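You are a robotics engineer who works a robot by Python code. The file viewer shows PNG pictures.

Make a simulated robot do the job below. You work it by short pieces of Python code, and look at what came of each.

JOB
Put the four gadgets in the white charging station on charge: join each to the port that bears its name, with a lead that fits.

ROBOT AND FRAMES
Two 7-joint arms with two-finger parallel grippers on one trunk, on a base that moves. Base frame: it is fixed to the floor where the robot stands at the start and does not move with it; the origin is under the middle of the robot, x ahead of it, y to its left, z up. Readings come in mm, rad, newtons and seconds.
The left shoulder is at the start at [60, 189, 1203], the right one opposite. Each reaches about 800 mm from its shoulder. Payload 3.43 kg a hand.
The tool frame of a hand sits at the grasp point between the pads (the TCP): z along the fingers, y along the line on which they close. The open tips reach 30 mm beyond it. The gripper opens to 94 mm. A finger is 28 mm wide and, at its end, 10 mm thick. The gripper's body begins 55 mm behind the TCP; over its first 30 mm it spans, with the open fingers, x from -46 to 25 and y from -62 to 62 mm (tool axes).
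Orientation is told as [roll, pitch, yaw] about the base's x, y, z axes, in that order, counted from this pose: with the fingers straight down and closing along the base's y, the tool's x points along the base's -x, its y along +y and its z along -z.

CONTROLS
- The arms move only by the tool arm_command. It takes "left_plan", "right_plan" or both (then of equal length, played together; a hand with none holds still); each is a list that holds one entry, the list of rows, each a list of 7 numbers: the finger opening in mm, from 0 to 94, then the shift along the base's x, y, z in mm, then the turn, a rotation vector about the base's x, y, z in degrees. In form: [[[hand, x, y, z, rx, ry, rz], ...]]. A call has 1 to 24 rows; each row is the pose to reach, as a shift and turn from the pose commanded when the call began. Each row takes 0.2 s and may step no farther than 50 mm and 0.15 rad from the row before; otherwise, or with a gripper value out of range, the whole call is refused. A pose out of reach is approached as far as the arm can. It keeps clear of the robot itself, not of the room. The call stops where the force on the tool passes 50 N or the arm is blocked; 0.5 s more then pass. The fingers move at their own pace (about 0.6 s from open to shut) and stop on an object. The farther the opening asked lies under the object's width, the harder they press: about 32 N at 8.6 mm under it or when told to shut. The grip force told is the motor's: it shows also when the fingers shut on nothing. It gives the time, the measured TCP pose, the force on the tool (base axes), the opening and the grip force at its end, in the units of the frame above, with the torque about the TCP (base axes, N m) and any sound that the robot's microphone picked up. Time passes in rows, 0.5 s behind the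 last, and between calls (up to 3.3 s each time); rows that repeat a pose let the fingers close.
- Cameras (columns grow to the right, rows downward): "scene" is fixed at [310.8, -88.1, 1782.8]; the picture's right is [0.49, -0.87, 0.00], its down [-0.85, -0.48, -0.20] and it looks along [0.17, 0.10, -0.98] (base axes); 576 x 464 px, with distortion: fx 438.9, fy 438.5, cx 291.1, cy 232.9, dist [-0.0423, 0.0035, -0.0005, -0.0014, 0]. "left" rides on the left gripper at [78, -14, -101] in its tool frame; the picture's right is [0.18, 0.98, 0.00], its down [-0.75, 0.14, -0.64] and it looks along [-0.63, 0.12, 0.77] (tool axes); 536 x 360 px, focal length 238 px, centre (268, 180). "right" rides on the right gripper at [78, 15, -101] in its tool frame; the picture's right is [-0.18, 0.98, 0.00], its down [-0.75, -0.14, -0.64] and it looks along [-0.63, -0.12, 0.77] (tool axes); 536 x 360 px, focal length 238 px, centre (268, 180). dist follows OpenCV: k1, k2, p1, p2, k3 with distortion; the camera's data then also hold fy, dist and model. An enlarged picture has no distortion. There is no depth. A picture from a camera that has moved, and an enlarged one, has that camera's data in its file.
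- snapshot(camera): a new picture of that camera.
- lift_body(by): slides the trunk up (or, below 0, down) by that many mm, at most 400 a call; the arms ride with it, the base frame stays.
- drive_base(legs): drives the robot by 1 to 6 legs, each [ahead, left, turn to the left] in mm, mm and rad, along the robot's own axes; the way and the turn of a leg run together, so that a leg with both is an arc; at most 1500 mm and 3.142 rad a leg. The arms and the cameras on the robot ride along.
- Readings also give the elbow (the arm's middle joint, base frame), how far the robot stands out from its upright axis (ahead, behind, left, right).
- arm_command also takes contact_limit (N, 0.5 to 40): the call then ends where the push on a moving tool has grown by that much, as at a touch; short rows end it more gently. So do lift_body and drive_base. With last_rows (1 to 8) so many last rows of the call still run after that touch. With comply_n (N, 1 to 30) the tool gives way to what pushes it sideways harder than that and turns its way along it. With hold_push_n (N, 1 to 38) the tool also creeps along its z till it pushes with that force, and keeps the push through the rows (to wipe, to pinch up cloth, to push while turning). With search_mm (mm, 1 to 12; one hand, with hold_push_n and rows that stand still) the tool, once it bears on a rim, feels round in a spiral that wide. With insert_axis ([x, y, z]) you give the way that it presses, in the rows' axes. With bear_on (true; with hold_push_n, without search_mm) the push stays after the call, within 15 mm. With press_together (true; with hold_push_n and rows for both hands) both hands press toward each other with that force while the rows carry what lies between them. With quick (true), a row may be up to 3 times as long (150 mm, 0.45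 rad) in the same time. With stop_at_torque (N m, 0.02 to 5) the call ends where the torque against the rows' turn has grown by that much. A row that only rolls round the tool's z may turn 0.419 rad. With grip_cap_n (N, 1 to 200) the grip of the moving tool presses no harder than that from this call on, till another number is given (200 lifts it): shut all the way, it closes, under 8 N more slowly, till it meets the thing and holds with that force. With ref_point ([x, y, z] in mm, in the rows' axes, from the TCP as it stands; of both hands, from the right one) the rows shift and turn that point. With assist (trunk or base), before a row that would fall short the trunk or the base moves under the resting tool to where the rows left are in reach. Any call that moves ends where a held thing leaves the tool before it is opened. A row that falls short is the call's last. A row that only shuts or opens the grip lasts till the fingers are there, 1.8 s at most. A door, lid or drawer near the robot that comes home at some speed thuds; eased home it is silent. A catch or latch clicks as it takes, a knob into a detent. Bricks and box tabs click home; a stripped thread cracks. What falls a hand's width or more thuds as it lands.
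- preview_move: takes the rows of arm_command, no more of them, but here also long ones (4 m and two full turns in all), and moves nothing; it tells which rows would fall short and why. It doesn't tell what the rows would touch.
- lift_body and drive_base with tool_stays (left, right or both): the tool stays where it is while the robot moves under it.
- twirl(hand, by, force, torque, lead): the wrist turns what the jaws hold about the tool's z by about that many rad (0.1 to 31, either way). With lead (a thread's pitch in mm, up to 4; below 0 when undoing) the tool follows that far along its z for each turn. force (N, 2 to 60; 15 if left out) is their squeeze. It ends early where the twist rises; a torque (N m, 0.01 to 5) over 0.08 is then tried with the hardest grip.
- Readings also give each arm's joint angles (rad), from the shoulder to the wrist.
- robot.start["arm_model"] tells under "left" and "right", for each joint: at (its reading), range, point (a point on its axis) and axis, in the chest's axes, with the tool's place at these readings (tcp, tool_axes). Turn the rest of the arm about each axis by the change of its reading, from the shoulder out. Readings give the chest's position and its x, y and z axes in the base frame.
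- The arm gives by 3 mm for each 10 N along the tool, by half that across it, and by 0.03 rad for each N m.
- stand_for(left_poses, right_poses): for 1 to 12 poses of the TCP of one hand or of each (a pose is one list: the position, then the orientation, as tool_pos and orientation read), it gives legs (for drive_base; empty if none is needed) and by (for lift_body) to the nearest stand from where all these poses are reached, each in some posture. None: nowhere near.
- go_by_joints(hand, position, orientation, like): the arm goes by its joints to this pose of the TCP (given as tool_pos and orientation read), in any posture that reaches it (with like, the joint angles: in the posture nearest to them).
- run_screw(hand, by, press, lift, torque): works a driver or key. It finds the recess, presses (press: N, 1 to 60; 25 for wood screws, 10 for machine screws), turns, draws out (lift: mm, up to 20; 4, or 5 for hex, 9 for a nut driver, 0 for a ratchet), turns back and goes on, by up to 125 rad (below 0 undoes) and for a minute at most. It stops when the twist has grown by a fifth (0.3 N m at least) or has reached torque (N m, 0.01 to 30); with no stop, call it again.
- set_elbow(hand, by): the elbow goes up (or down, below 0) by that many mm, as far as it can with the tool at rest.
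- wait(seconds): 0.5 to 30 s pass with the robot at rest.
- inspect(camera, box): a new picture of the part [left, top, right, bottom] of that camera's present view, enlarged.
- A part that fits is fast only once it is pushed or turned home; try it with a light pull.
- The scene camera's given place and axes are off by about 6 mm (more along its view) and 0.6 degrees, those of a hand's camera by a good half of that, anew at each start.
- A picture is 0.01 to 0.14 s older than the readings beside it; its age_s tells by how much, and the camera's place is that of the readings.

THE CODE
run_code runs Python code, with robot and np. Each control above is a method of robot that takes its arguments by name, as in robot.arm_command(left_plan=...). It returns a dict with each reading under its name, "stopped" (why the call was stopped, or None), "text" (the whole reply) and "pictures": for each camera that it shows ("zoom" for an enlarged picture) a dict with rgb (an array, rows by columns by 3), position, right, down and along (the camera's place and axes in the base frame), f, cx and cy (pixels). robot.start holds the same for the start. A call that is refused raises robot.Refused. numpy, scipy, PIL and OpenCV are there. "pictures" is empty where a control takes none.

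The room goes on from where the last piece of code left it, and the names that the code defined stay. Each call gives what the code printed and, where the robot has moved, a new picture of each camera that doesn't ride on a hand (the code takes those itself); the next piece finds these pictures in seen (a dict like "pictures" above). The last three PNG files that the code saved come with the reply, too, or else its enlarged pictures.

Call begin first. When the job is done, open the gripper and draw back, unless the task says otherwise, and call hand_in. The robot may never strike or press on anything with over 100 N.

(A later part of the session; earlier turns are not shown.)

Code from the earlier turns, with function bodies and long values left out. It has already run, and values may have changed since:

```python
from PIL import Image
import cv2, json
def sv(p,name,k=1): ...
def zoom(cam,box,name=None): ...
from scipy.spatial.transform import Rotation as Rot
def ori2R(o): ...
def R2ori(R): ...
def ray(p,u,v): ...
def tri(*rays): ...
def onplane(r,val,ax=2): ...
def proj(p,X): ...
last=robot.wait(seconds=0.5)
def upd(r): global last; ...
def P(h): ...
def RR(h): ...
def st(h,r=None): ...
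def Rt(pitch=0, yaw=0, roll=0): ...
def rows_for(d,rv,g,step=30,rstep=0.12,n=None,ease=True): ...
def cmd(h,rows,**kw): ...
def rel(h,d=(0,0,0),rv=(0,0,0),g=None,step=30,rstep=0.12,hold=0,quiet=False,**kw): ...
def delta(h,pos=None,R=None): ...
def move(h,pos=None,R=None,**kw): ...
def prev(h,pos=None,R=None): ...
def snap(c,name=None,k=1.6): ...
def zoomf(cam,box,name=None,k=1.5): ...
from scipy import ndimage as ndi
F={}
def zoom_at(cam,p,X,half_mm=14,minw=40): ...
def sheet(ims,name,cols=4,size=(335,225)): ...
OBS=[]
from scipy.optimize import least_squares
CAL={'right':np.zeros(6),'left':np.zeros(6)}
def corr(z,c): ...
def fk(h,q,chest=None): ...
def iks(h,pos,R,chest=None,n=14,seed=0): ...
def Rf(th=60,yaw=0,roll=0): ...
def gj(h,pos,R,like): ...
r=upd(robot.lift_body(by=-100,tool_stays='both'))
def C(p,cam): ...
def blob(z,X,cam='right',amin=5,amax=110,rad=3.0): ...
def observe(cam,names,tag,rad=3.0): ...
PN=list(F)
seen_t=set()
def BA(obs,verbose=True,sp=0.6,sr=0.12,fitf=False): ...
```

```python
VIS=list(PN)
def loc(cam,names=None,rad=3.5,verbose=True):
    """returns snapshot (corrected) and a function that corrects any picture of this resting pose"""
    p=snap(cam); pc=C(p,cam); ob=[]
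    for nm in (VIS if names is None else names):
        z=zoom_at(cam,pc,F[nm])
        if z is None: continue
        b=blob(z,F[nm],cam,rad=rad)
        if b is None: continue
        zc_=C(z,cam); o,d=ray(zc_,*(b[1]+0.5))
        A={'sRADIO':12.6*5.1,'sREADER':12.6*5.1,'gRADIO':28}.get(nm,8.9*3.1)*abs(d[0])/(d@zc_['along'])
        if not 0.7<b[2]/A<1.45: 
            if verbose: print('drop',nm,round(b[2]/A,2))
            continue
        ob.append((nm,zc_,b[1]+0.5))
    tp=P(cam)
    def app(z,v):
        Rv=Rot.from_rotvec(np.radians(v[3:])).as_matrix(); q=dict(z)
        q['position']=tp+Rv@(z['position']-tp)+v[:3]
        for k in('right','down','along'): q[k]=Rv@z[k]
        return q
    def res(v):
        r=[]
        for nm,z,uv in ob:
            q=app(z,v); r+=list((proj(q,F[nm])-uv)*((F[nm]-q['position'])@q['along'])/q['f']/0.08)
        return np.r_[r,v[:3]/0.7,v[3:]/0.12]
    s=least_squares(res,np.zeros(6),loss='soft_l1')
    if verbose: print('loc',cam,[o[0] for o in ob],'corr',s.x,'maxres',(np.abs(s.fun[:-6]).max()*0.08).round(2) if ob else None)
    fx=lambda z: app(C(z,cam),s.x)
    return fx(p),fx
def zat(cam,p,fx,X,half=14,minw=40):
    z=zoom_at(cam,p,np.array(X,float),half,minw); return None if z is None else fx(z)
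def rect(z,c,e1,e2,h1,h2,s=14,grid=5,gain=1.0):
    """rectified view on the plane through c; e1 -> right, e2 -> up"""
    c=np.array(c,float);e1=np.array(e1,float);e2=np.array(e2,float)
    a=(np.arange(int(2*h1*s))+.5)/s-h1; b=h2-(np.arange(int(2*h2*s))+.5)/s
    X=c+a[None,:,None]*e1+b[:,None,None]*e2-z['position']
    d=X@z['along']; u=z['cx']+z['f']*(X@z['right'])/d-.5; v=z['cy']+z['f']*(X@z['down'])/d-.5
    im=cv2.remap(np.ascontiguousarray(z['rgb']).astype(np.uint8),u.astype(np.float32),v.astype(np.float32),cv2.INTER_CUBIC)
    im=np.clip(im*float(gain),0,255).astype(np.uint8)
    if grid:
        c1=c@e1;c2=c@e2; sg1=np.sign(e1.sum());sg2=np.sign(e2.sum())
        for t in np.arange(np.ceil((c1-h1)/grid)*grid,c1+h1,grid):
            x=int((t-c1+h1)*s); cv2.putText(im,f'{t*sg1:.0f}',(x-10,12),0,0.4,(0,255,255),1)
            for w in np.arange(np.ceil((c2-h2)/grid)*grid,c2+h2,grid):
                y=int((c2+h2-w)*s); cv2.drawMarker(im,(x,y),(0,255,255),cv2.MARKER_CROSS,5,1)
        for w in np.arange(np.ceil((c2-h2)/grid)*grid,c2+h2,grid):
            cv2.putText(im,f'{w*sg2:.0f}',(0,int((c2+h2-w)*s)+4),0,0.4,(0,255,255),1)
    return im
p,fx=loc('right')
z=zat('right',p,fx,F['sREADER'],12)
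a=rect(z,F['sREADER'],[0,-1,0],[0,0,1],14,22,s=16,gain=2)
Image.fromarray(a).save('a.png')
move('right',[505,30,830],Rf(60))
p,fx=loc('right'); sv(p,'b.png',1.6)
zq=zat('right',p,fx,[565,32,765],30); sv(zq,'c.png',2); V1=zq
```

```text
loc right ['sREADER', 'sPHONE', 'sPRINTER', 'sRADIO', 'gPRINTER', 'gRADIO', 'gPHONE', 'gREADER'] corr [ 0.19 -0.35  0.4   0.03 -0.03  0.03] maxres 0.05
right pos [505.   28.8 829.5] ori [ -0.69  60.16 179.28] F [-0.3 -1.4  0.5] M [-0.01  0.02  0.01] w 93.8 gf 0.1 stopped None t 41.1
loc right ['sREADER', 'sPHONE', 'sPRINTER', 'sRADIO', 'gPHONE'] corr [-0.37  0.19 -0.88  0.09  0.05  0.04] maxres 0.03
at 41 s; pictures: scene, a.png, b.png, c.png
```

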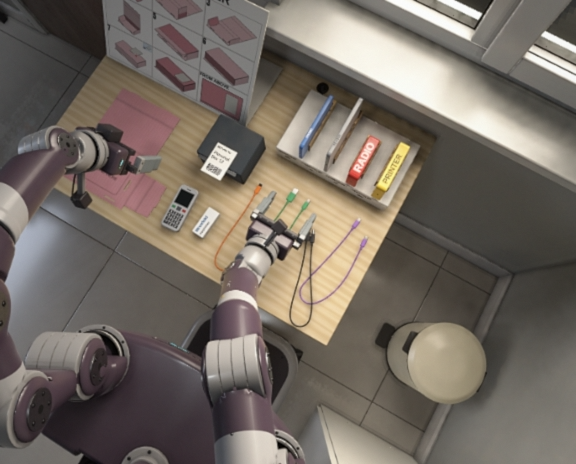

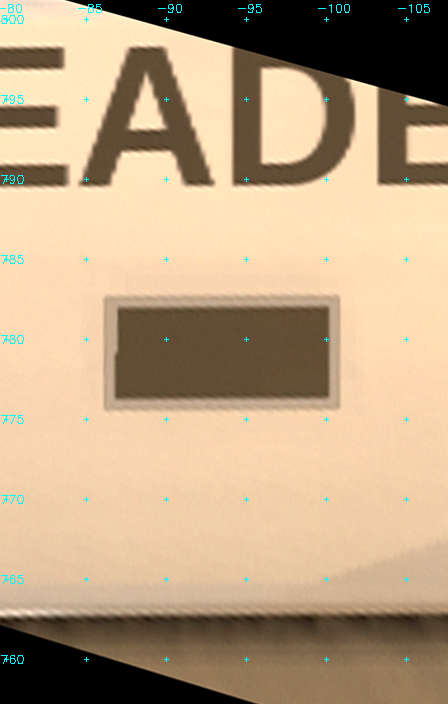

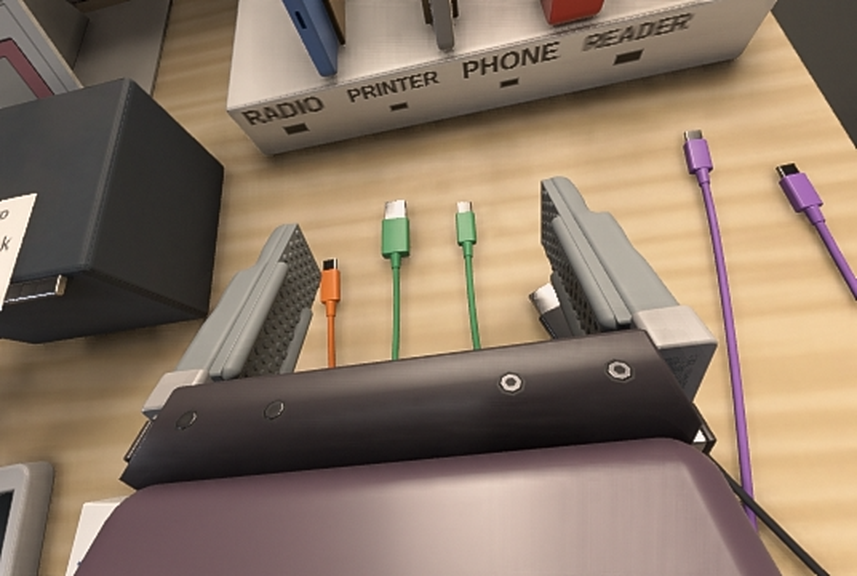

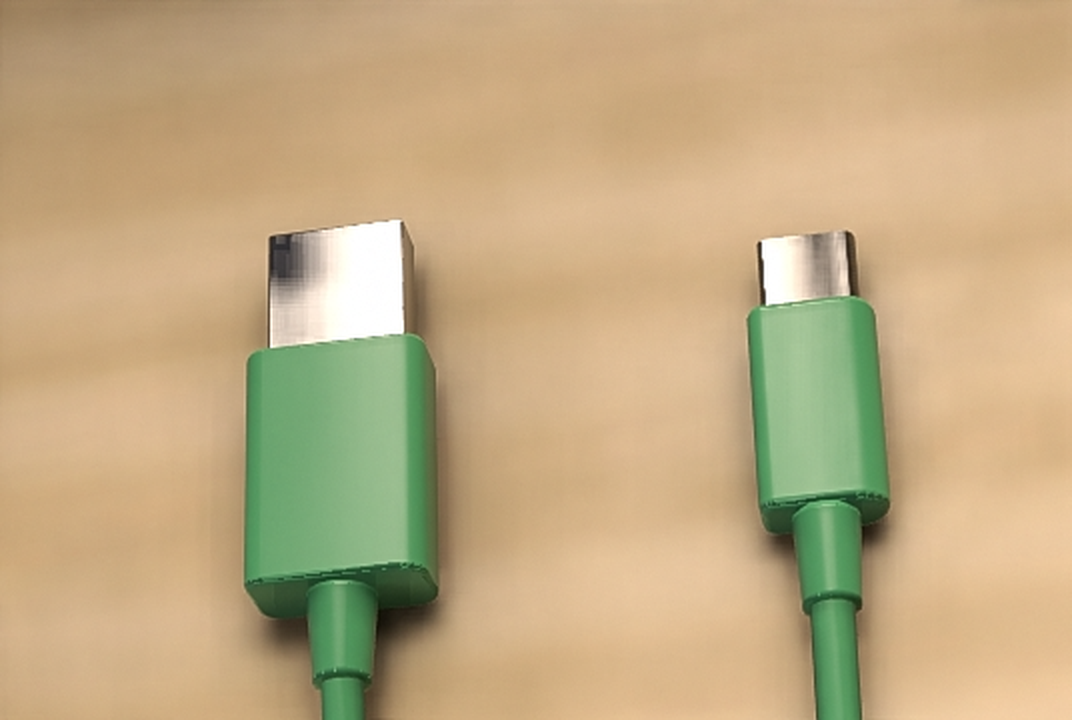

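```python
V1o=zat('right',p,fx,[540,88,765],20); V1p=zat('right',p,fx,[578,-117,765],20); V1p2=zat('right',p,fx,[548,-150,765],20)
move('right',[470,-25,850],Rf(60))
p,fx=loc('right'); sv(p,'a.png',1.6)
V2=zat('right',p,fx,[565,32,765],30); sv(V2,'b.png',2)
V2k=zat('right',p,fx,[497,-30,765],30); sv(V2k,'c.png',2)
print(last['right_joint angles'])
```

```text
right pos [467.9 -25.9 852.2] ori [   0.11   60.45 -179.85] F [-0.6  0.1  1. ] M [-0.01 -0.01  0.01] w 93.8 gf 0.0 stopped None t 42.2
loc right ['sREADER', 'sPHONE', 'sPRINTER', 'sRADIO', 'gPHONE'] corr [-0.39 -1.5   0.19  0.09  0.02  0.02] maxres 0.07
[-0.62, -0.066, 1.511, 1.325, -2.33, 0.771, -0.309]
at 42 s; pictures: scene, a.png, b.png, c.png
```

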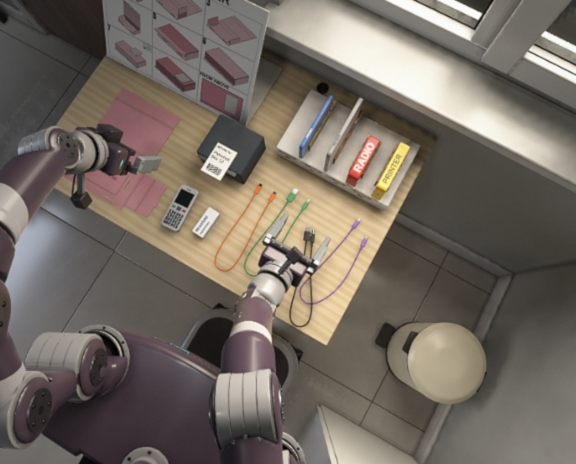

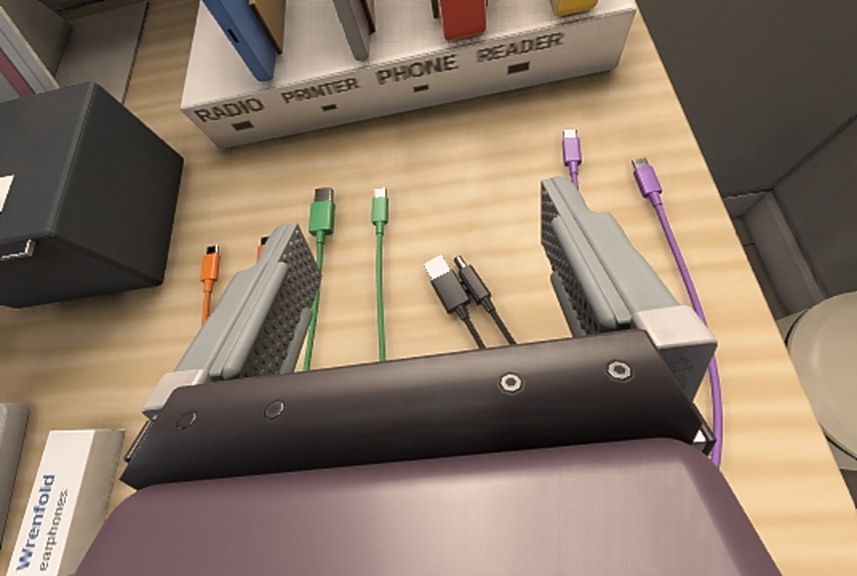

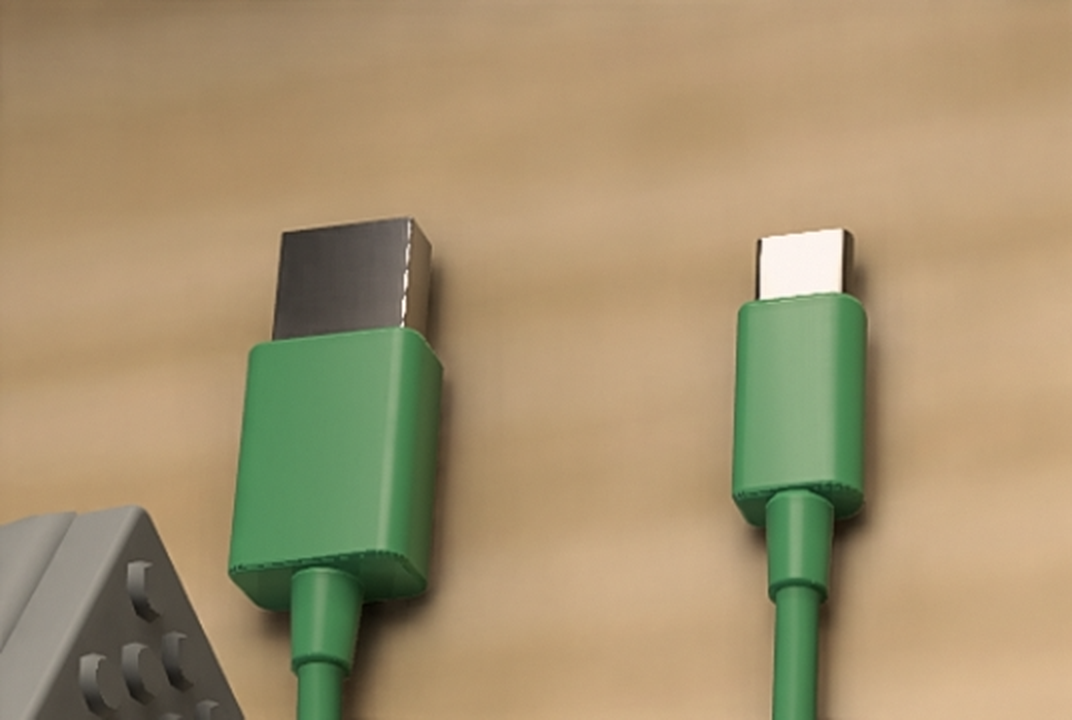

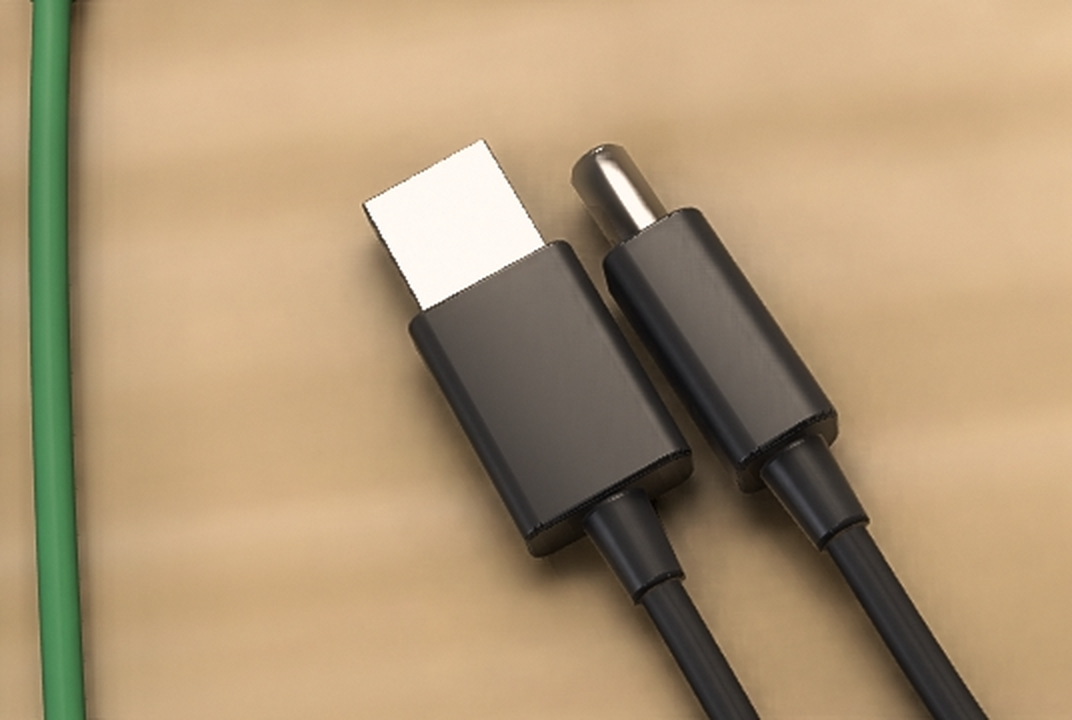

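```python
def T2(a,b,k=2,A=None,B=None):
    return tri(ray(A or V1,a[0]/k,a[1]/k),ray(B or V2,b[0]/k,b[1]/k))
for nm,a,b in [('A tipL',(269,236),(283,232)),('A tipR',(403,220),(411,218)),('C tipL',(760,240),(761,238)),('C tipR',(846,231),(843,229)),('A rear',(336,569),(316,558)),('C rear',(822,493),(797,485)),('A relief end',(345,683),(321,668))]:
    print(nm,T2(a,b))
ims=[rect(V,[555,52,zz],[0,-1,0],[1,0,0],14,28,s=12) for V in (V1,V2) for zz in (768.5,)]+[rect(V,[553,10,767],[0,-1,0],[1,0,0],14,28,s=12) for V in (V1,V2)]
Image.fromarray(np.hstack(ims)).save('a.png')
```

```text
A tipL (array([582.33,  54.31, 765.99]), [0.06395380046017196, 0.06395380046024712])
A tipR (array([580.75,  42.3 , 766.92]), [0.026551167760316782, 0.026551167760176138])
C tipL (array([574.57,  12.5 , 763.93]), [0.04254145598396798, 0.04254145598396245])
C tipR (array([573.74,   5.29, 764.31]), [0.04489063926237947, 0.04489063926240306])
A rear (array([548.51,  50.19, 767.61]), [0.009368849991875771, 0.009368849991939134])
C rear (array([550.02,  10.49, 764.03]), [0.04095594837196301, 0.04095594837200334])
A relief end (array([539.25,  50.5 , 765.79]), [0.09399908232023076, 0.09399908232004264])
at 42 s; pictures: a.png
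```

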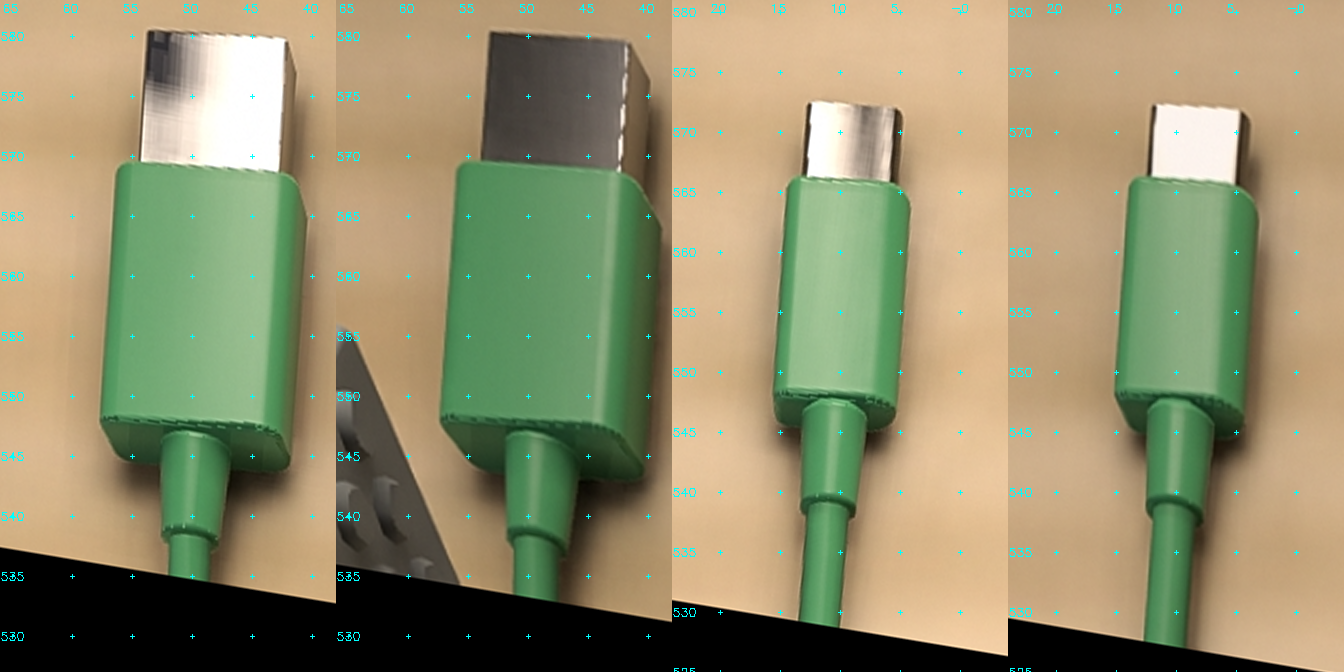

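```python
pV2=p
# black box corners seen in the last full picture (x1.6)
b0=onplane(ray(p,184/1.6,157/1.6),760); b1=onplane(ray(p,162/1.6,283/1.6),760)
print('box foot',b0,b1,'top',onplane(ray(p,93/1.6,82/1.6),b0[1],1),onplane(ray(p,50/1.6,236/1.6),b1[1],1))
print('station top edge',onplane(ray(p,181/1.6,106/1.6),638.6,0))
for nm,pos,R in [('obs',[520,200,880],Rt(50,-60)),('obs2',[500,190,880],Rt(45,-50)),('obs3',[560,200,900],Rt(35,-70))]:
    print(nm,iks('left',np.array(pos,float),R,n=10))
print(last['left_joint angles'])
```

```text
box foot [640.06 167.9  760.  ] [532.04 168.23 760.  ] top [637.08 167.9  833.23] [531.06 168.23 831.43]
station top edge [638.6  133.11 804.27]
obs [array([ 0.37,  0.61,  0.43,  1.59,  1.3 ,  0.9 , -2.47]), array([ 0.37,  0.7 ,  0.26,  1.7 , -1.82, -0.9 ,  0.63])]
obs2 [array([ 0.31,  0.26,  0.85,  1.5 ,  1.39,  0.73, -2.37]), array([ 0.31,  0.54,  0.34,  1.86, -1.62, -0.71,  0.59])]
obs3 [array([ 0.26,  0.81,  0.07,  1.47,  0.81,  0.91, -2.03]), array([ 0.26,  0.76,  0.18,  1.4 , -2.34, -0.92,  1.12])]
[0.485, -0.241, 0.857, 1.597, 0.372, 0.569, -0.768]
at 42 s; pictures: none, as the robot has not moved
```

```python
zo1=zat('right',p,fx,[532,128,764],20); zp1=zat('right',p,fx,[578,-119,764],20); zp2=zat('right',p,fx,[548,-153,764],20)
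ims=[rect(V,[x,y,764.2],[0,-1,0],[1,0,0],13,22,s=12) for V,x,y in ((zo1,532,128),(V1o,532,88),(zp1,578,-119),(zp2,548,-153))]
Image.fromarray(np.hstack(ims)).save('a.png')
move('right',[540,-30,860],Rf(65))
p,fx=loc('right')
ims=[rect(zat('right',p,fx,F[n],12),F[n],[0,-1,0],[0,0,1],8,10,s=18,gain=1.5) for n in ('gPHONE','gREADER','gRADIO','gPRINTER','sPHONE')]
Image.fromarray(np.hstack(ims)).save('b.png')
```

```text
right pos [541.9 -29.7 860.4] ori [   0.46   64.52 -179.74] F [ 0.2 -0.3  1.4] M [ 0.01 -0.03  0.  ] w 93.8 gf 0.0 stopped None t 43.2
loc right ['sREADER', 'sPHONE', 'sPRINTER', 'sRADIO', 'gPRINTER', 'gRADIO', 'gPHONE', 'gREADER'] corr [ 1.22 -0.18 -0.35 -0.    0.    0.03] maxres 0.11
at 43 s; pictures: scene, a.png, b.png
```

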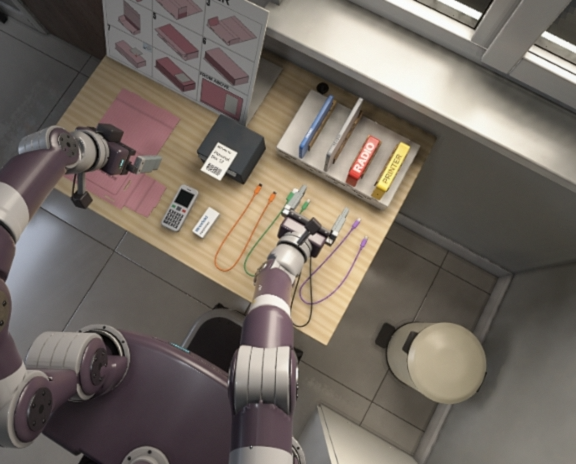

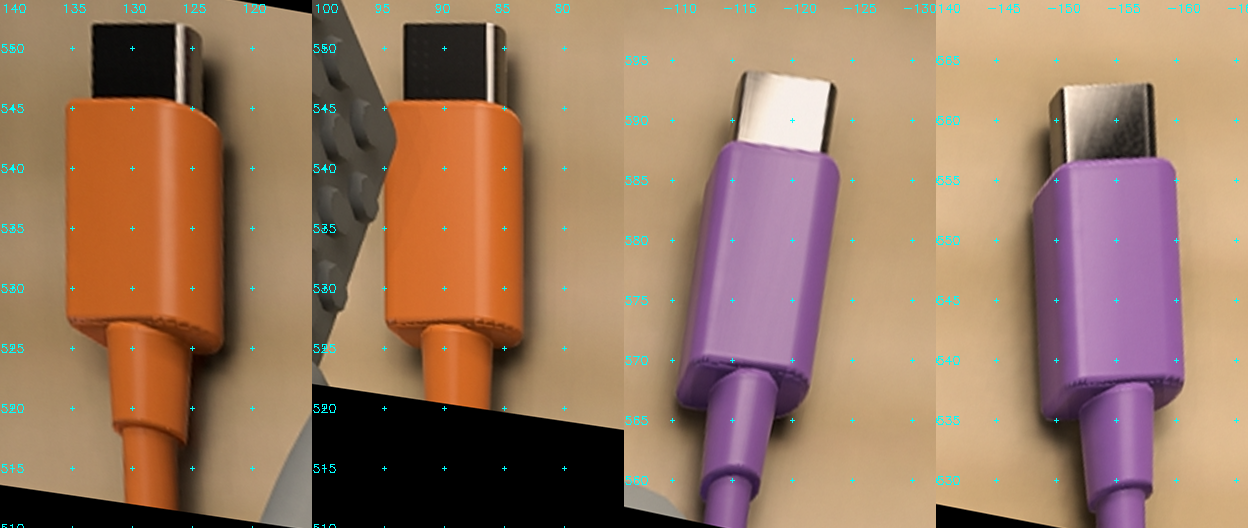

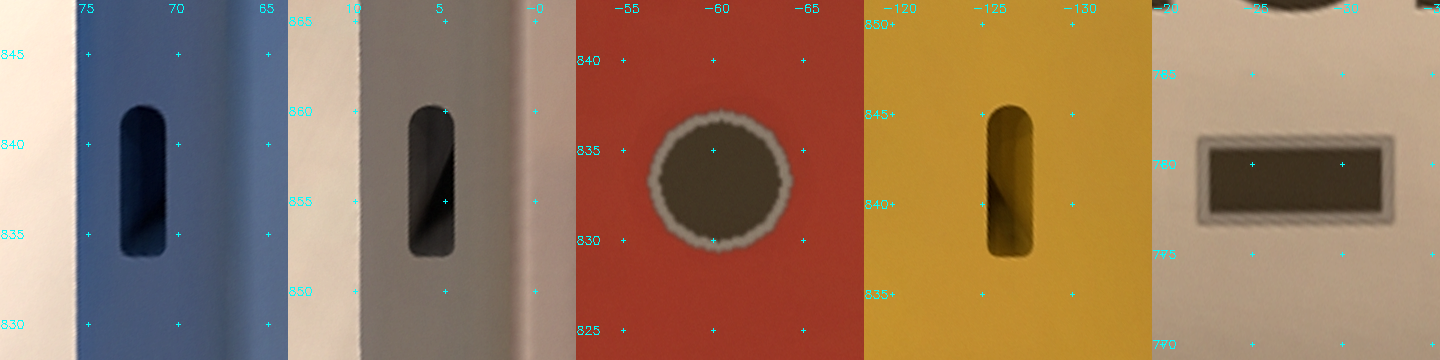

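```python
Image.fromarray(rect(V2k,[490,-35,765],[0,-1,0],[1,0,0],35,35,s=10)).save('a.png')
prev('right',[520,-330,930],Rf(65,yaw=-40))
prev('left',[470,-20,880],Rt(0,yaw=25))
```

```text
every row is in reach
left hand would fall short: row 12, 13 (row 12: the arm would meet the other arm; short by 30.0 mm and 0.052 rad; another posture of the arm reaches the last pose; with assist the robot looks for a place from which the rows are in reach)
at 43 s; pictures: scene, a.png
```

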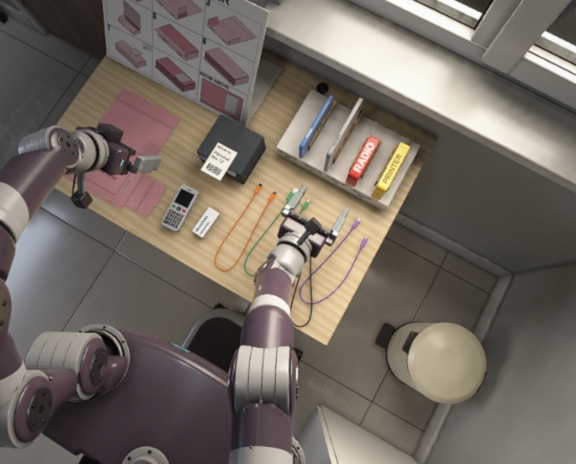

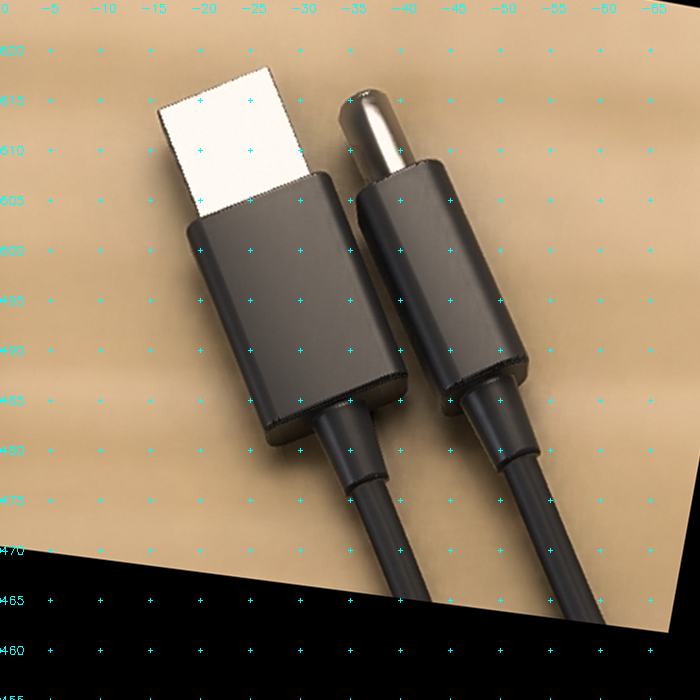

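```python
move('right',[520,-330,930],Rf(65,yaw=-40)); print(last['right_joint angles'])
move('left',[520,150,910],Rt(42,yaw=-45))
sheet(observe('left',PN,'l0',rad=6),'a.png',3)
move('left',[570,30,880],Rt(40,yaw=-15))
sheet(observe('left',PN,'l1',rad=6),'b.png',3)
move('left',[570,-20,860],Rt(22,yaw=15))
sheet(observe('left',PN,'l2',rad=4.5),'c.png',3); print(last['left_joint angles'])
```

```text
right pos [ 519.  -330.7  930.2] ori [ -0.74  65.03 139.29] F [ 0.1 -0.4  1.1] M [-0.02  0.01 -0.03] w 93.8 gf 0.1 stopped None t 46.0
[0.068, -0.108, 1.339, 1.353, -2.213, 0.73, -0.48]
left pos [517.8 147.2 911.5] ori [  0.17 -42.06 -44.98] F [-0.6 -0.1 -0.7] M [0.03 0.   0.01] w 94.0 gf 0.0 stopped None t 48.1
left pos [571.4  30.9 879. ] ori [  0.11 -39.99 -15.07] F [0.2 0.6 0.1] M [-0.01  0.   -0.03] w 94.0 gf 0.1 stopped None t 50.4
left pos [570.7 -19.  860.3] ori [ -0.17 -22.12  15.13] F [-0.1  0.   0. ] M [-0.01 -0.02  0.03] w 94.0 gf 0.0 stopped None t 52.1
[-0.482, 0.944, -0.017, 1.442, 2.627, -0.538, -1.983]
at 52 s; pictures: scene, a.png, b.png, c.png
```

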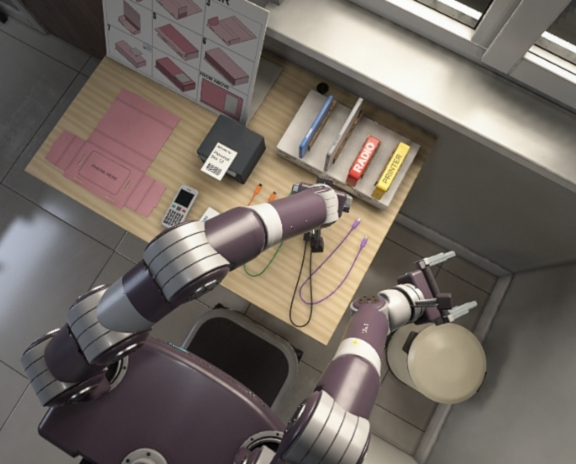

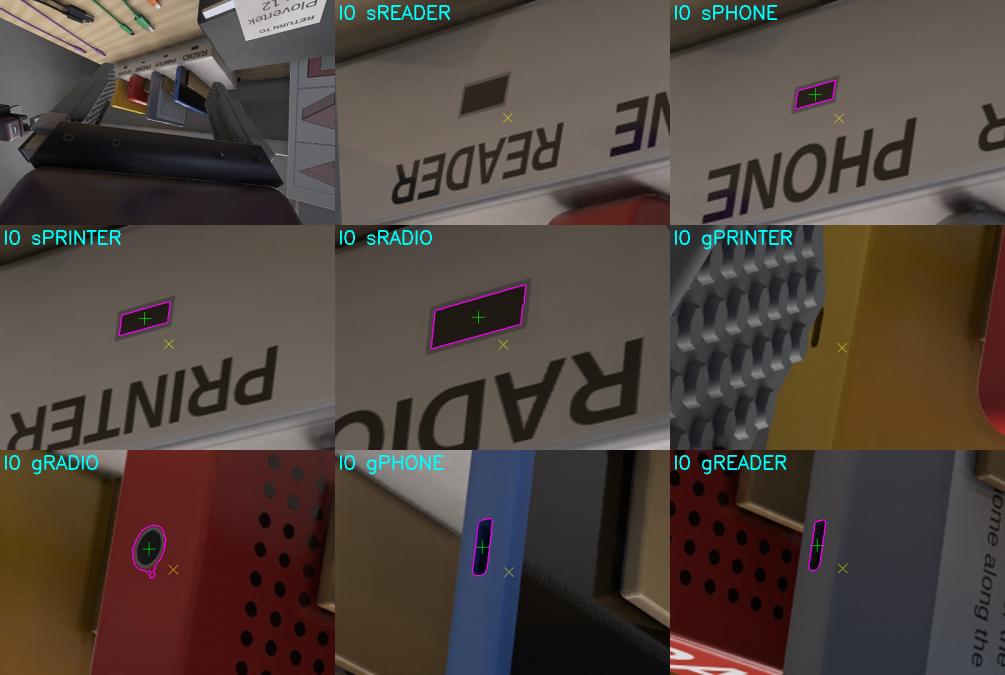

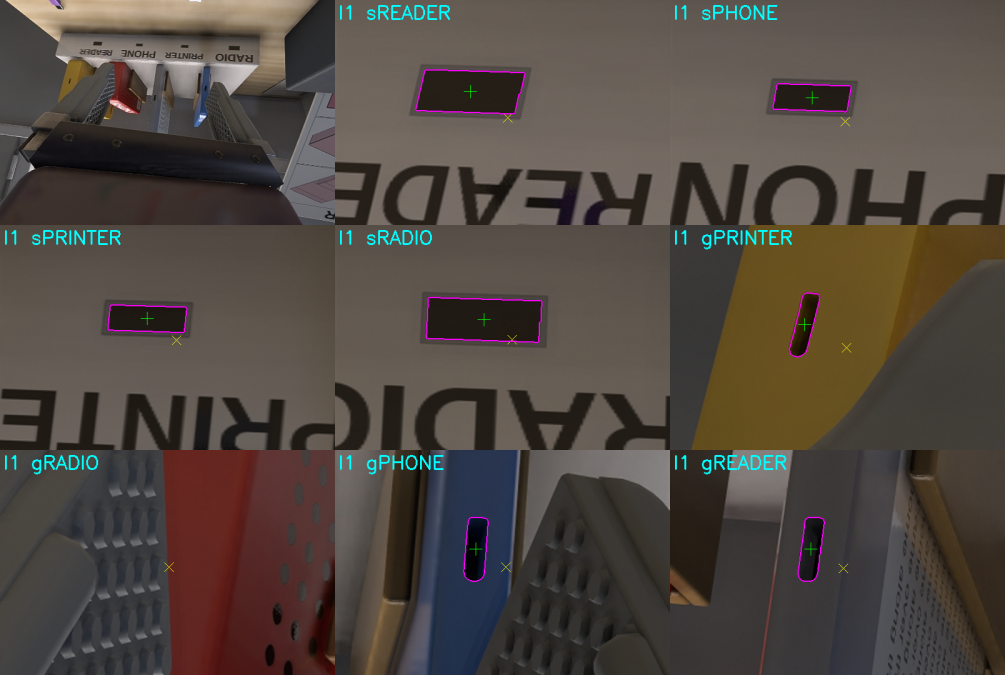

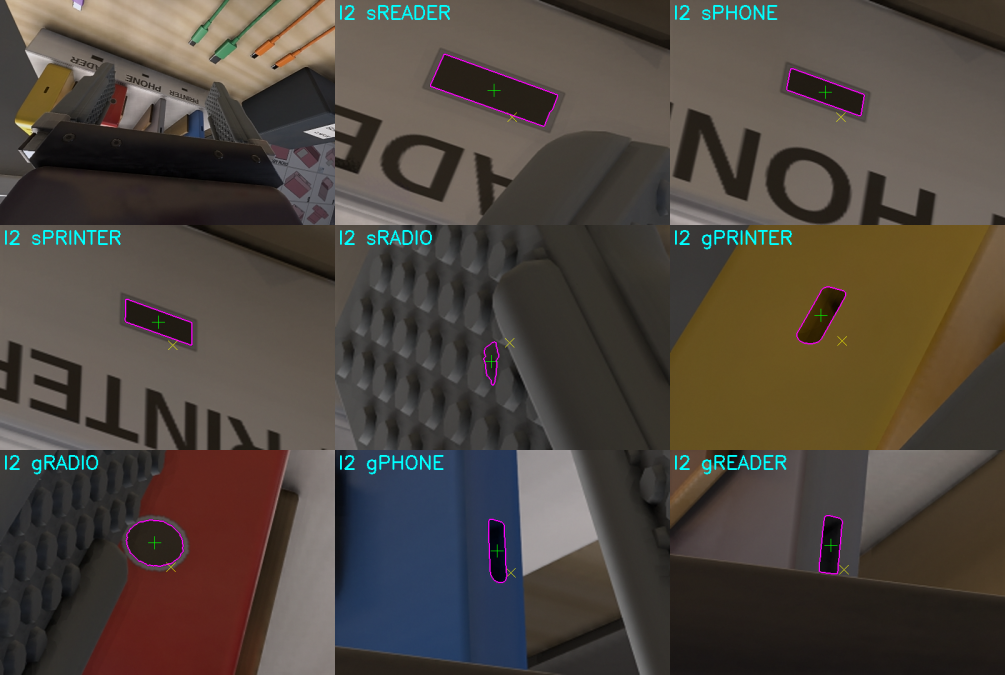

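```python
bad={('l0','gRADIO'),('l2','sRADIO'),('l2','gREADER'),('l2','gRADIO')}
OBS[:]=[o for o in OBS if (o['tag'],o['nm']) not in bad]
BA(OBS,verbose=False)
rel('left',[-40,0,60])
qs=iks('left',np.array([470,-40,860.]),Rt(0,21),n=8); print(qs)
```

```text
gPHONE [640.3   71.74 838.41] [0.54 0.33 0.45]
gPRINTER [ 640.52 -126.27  841.66] [0.66 0.54 0.51]
gRADIO [640.06 -60.33 833.69] [0.58 0.33 0.46]
gREADER [640.33   5.69 856.54] [0.55 0.26 0.44]
sPHONE [638.12 -27.4  779.54] [0.56 0.27 0.49]
sPRINTER [638.06  38.64 779.42] [0.54 0.26 0.47]
sRADIO [638.02 104.75 779.27] [0.56 0.4  0.5 ]
sREADER [638.27 -93.51 779.58] [0.6  0.44 0.53]
left [ 2.03  2.54  0.67 -0.1   0.23 -0.06  0.  ] [0.69 0.66 0.97 0.12 0.13 0.14 0.  ]
right [ 2.34  0.24 -4.37  0.2   0.01  0.09 -0.  ] [0.3  0.45 0.83 0.07 0.08 0.12 0.  ]
rms 0.02190774533796755 max 0.06940718428280945
left pos [530.8 -19.8 919.7] ori [ -0.34 -22.29  15.01] F [0.3 0.2 0.9] M [-0.02 -0.03 -0.01] w 94.0 gf 0.0 stopped None t 53.2
[array([-0.51,  0.81,  0.08,  1.51,  0.  ,  0.74,  0.88])]
at 53 s; pictures: scene
```

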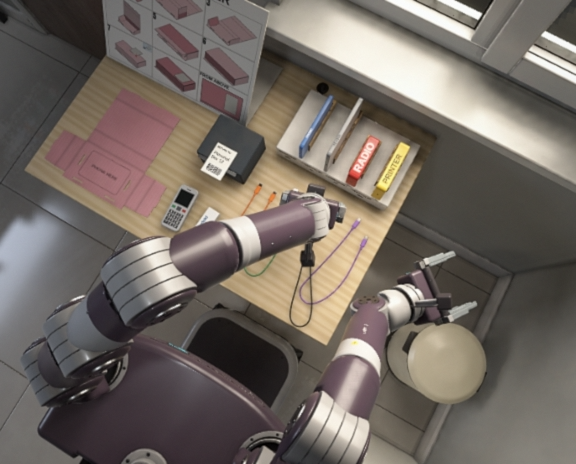

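```python
TZ=760.4
gj('left',[470,-40,900],Rt(0,21),[-0.51,0.75,0.08,1.51,0,0.8,0.88])
move('left',[465,-41,830],Rt(0,21))
p,fx=loc('left'); sv(p,'a.png',1.6)
z=zat('left',p,fx,[455,-52,762],45)
Image.fromarray(rect(z,[455,-52,762.3],[0,-1,0],[1,0,0],40,40,s=10)).save('b.png')
```

```text
left pos [470.2 -39.9 900.3] ori [ 0.29  0.34 20.86] F [-0.2  0.   0.3] M [-0.02  0.    0.03] w 94.0 gf 0.0 stopped None t 56.3
[-0.51, 0.785, -0.044, 1.566, 0.0, 0.838, 0.873] [1.8, -0.3, 1055.4]
left pos [465.6 -41.8 829.5] ori [ 0.06 -0.4  20.91] F [-0.5 -0.5 -0.3] M [ 0.02  0.03 -0.03] w 94.0 gf 0.1 stopped None t 57.5
loc left [] corr [0. 0. 0. 0. 0. 0.] maxres None
at 58 s; pictures: scene, a.png, b.png
```

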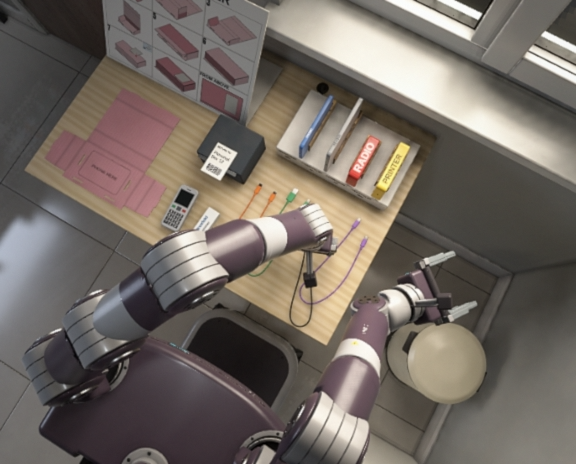

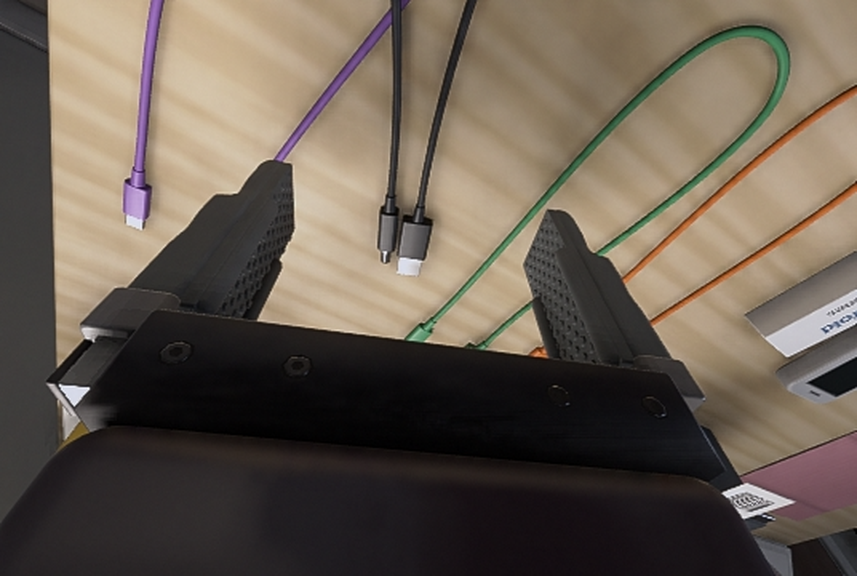

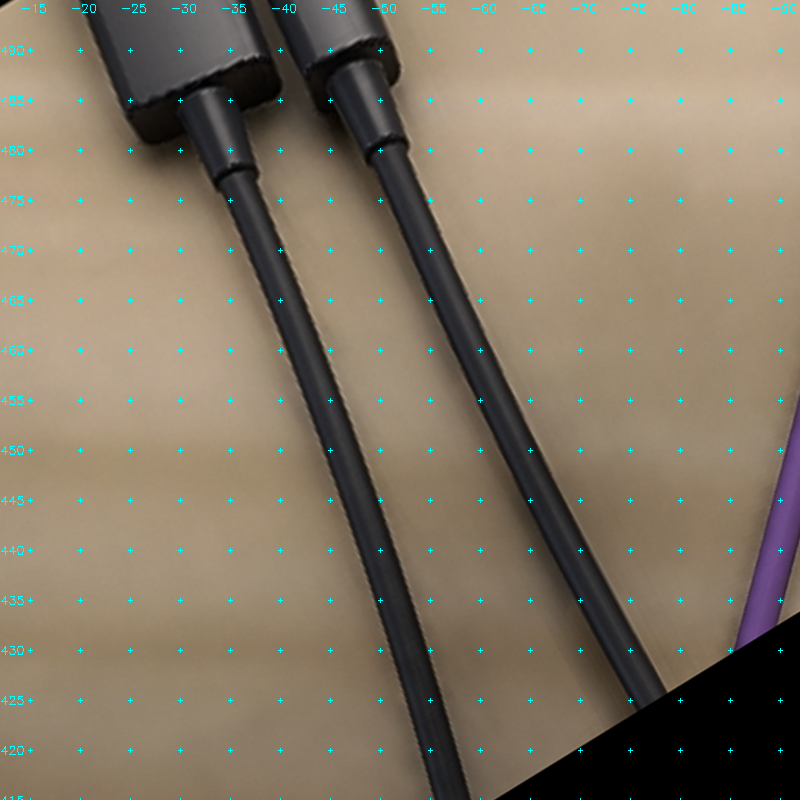

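```python
hd=np.radians(19); lat=np.array([-np.sin(hd),np.cos(hd),0])
c=np.array([446,-47.7,0])+lat*3.8
move('left',[c[0],c[1],803],Rt(0,19),g=14,hold=3)
move('left',[c[0],c[1],798],Rt(0,19))
p=C(snap('left'),'left'); z=C(zoom_at('left',p,np.array([440,-52,764.]),30),'left'); sv(z,'a.png',1.6)
```

```text
left pos [445.  -43.5 802.4] ori [-0.57  0.29 18.96] F [-0.38 -0.21  0.03] M [-0.03  0.01  0.01] w 13.7 gf 0.1 stopped None t 58.6
left pos [444.5 -44.1 799.5] ori [ 0.06 -0.29 19.14] F [-0.1 -0.1 -0.7] M [ 0.   -0.01  0.01] w 13.7 gf 0.1 stopped None t 59.1
at 59 s; pictures: scene, a.png
```

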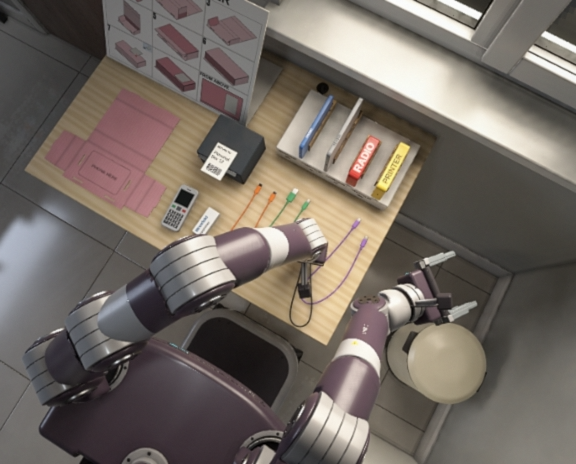

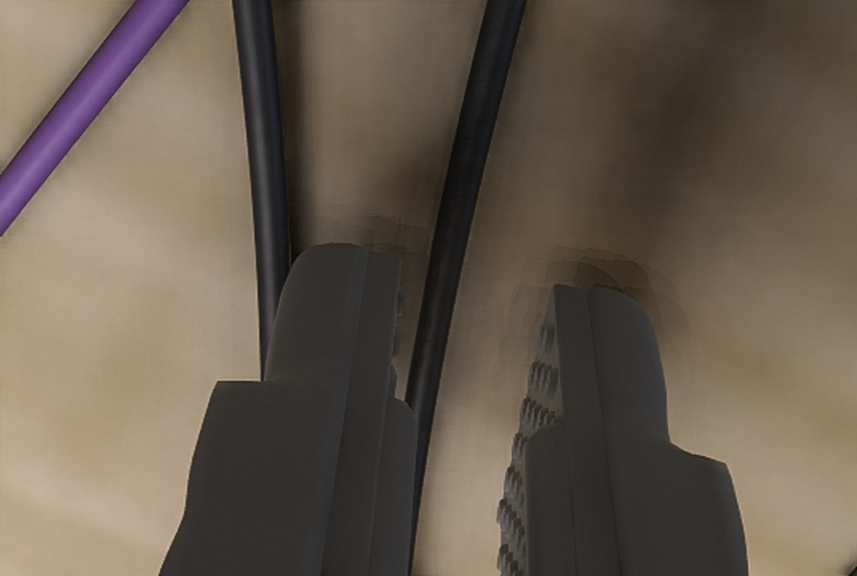

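```python
r=rel('left',[0,0,-13],step=0.7,contact_limit=2.5); print(r['text'][-600:])
p=C(snap('left'),'left'); z=C(zoom_at('left',p,np.array([440,-52,764.]),30),'left'); sv(z,'a.png',1.6)
```

```text
left pos [443.3 -44.3 793.9] ori [ 0.06 -0.29 19.14] F [-0.9 -0.1  1.2] M [-0.04 -0.01  0.01] w 13.7 gf 0.0 stopped stopped in row 12 (left hand): the force on the tool changed by as much as was asked; the commanded pose now lies on the row's line, as far along as the tool got t 62.0

right_grasp_force: 0.1
right_joint angles: [0.068, -0.115, 1.388, 1.311, -2.211, 0.73, -0.482]
right_elbow: [201.7, -199.6, 1227.5]
left joints allow a turn about the tool's z of: [3.84, -2.094]
trunk travel left (down, up): [-628.0, 362.0]
robot x, y, heading: [-0.5, -1.3, -0.001]
stands out: [582.0, 230.0, 278.0, 395.0]
chest position: [1.6, -0.5, 1055.3]
chest axes: [[1.0, 0.0, -0.0015], [0.0, 1.0, 0.0009], [0.0015, -0.0009, 1.0]]
stopped in row 12 (left hand): the force on the tool changed by as much as was asked; the commanded pose now lies on the row's line, as far along as the tool got
at 62 s; pictures: scene, a.png
```

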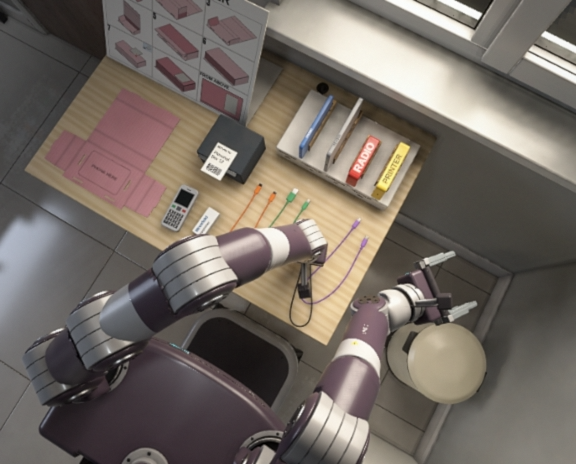

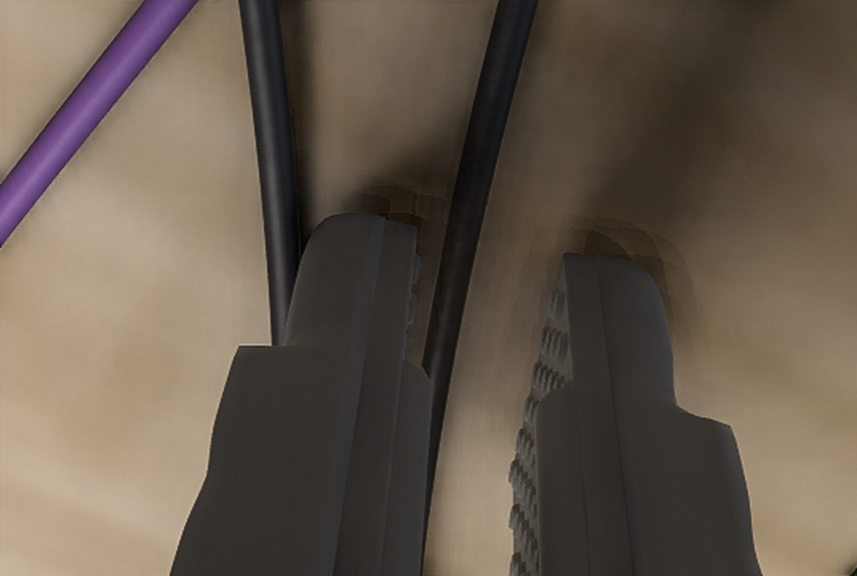

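```python
r=rel('left',[0,0,-5],step=0.4,contact_limit=4)
r=upd(robot.wait(seconds=1)); st('left')
p=C(snap('left'),'left'); print(p['position']); z=C(zoom_at('left',p,np.array([440,-52,764.]),30),'left'); sv(z,'a.png',1.6)
```

```text
left pos [443.3 -44.3 793.9] ori [ 0.06 -0.29 19.14] F [-0.4 -0.3  1.2] M [-0.01  0.02  0.03] w 13.7 gf 0.1 stopped stopped in row 6 (left hand): the force on the tool changed by as much as was asked; the commanded pose now lies on the row's line, as far along as the tool got t 63.9
left pos [443.4 -44.4 793.9] ori [ 0.06 -0.29 19.14] F [-0.3   0.04  0.86] M [ 0.04 -0.02  0.03] w 13.7 gf 0.1 stopped None t 64.9
[377.05 -79.96 895.43]
at 65 s; pictures: scene, a.png
```

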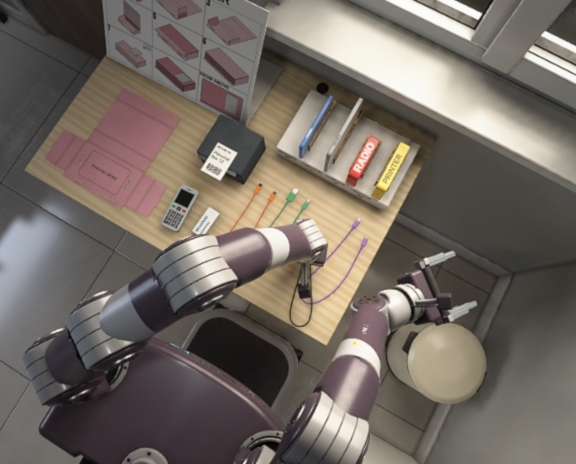

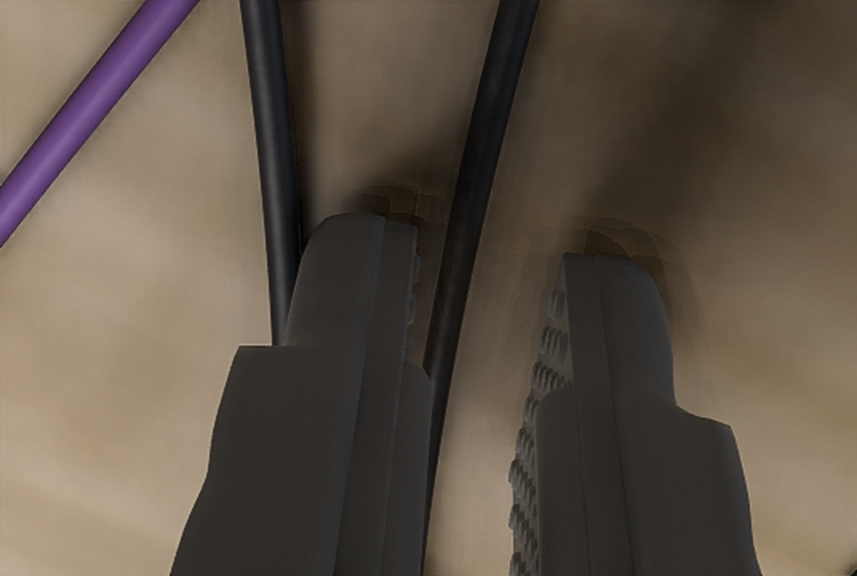

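```python
for q in ([14,7,30],[14,-7,30],[14,-17,30],[-14,-17,30],[-14,-7,30]):
    X=P('left')+RR('left')@np.array(q,float); print(q,X,proj(z,X)*1.6)
rel('left',[0,0,5])
rel('left',[-11,-3.5,0])
r=rel('left',[0,0,-11],step=0.6,contact_limit=4)
p=C(snap('left'),'left'); print(p['position']); z=C(zoom_at('left',p,np.array([430,-55,764.]),30),'left'); sv(z,'a.png',1.6)
```

```text
[14, 7, 30] [428.01 -42.3  763.84] [569.63 244.01]
[14, -7, 30] [432.6  -55.53 763.82] [434.54 220.01]
[14, -17, 30] [435.88 -64.97 763.81] [335.99 202.5 ]
[-14, -17, 30] [462.33 -55.79 763.95] [308.64 434.57]
[-14, -7, 30] [459.05 -46.35 763.96] [396.34 448.3 ]
left pos [445.  -44.  797.8] ori [ 0.06 -0.4  19.14] F [ 0.3  0.4 -0.2] M [ 0.01 -0.02  0.  ] w 13.7 gf 0.1 stopped None t 65.3
left pos [432.7 -47.4 797.3] ori [ 0.06 -0.4  19.14] F [-0.1 -1.1 -0.3] M [ 0.    0.02 -0.01] w 13.7 gf 0.0 stopped None t 65.9
left pos [432.7 -49.  789.8] ori [ 0.06 -0.29 19.14] F [ 0.7 -0.5 -0.6] M [-0.02  0.01 -0.01] w 13.7 gf 0.0 stopped stopped in row 17 (left hand): the force on the tool changed by as much as was asked; the commanded pose now lies on the row's line, as far along as the tool got t 69.9
[365.66 -84.36 892.43]
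at 70 s; pictures: scene, a.png
```

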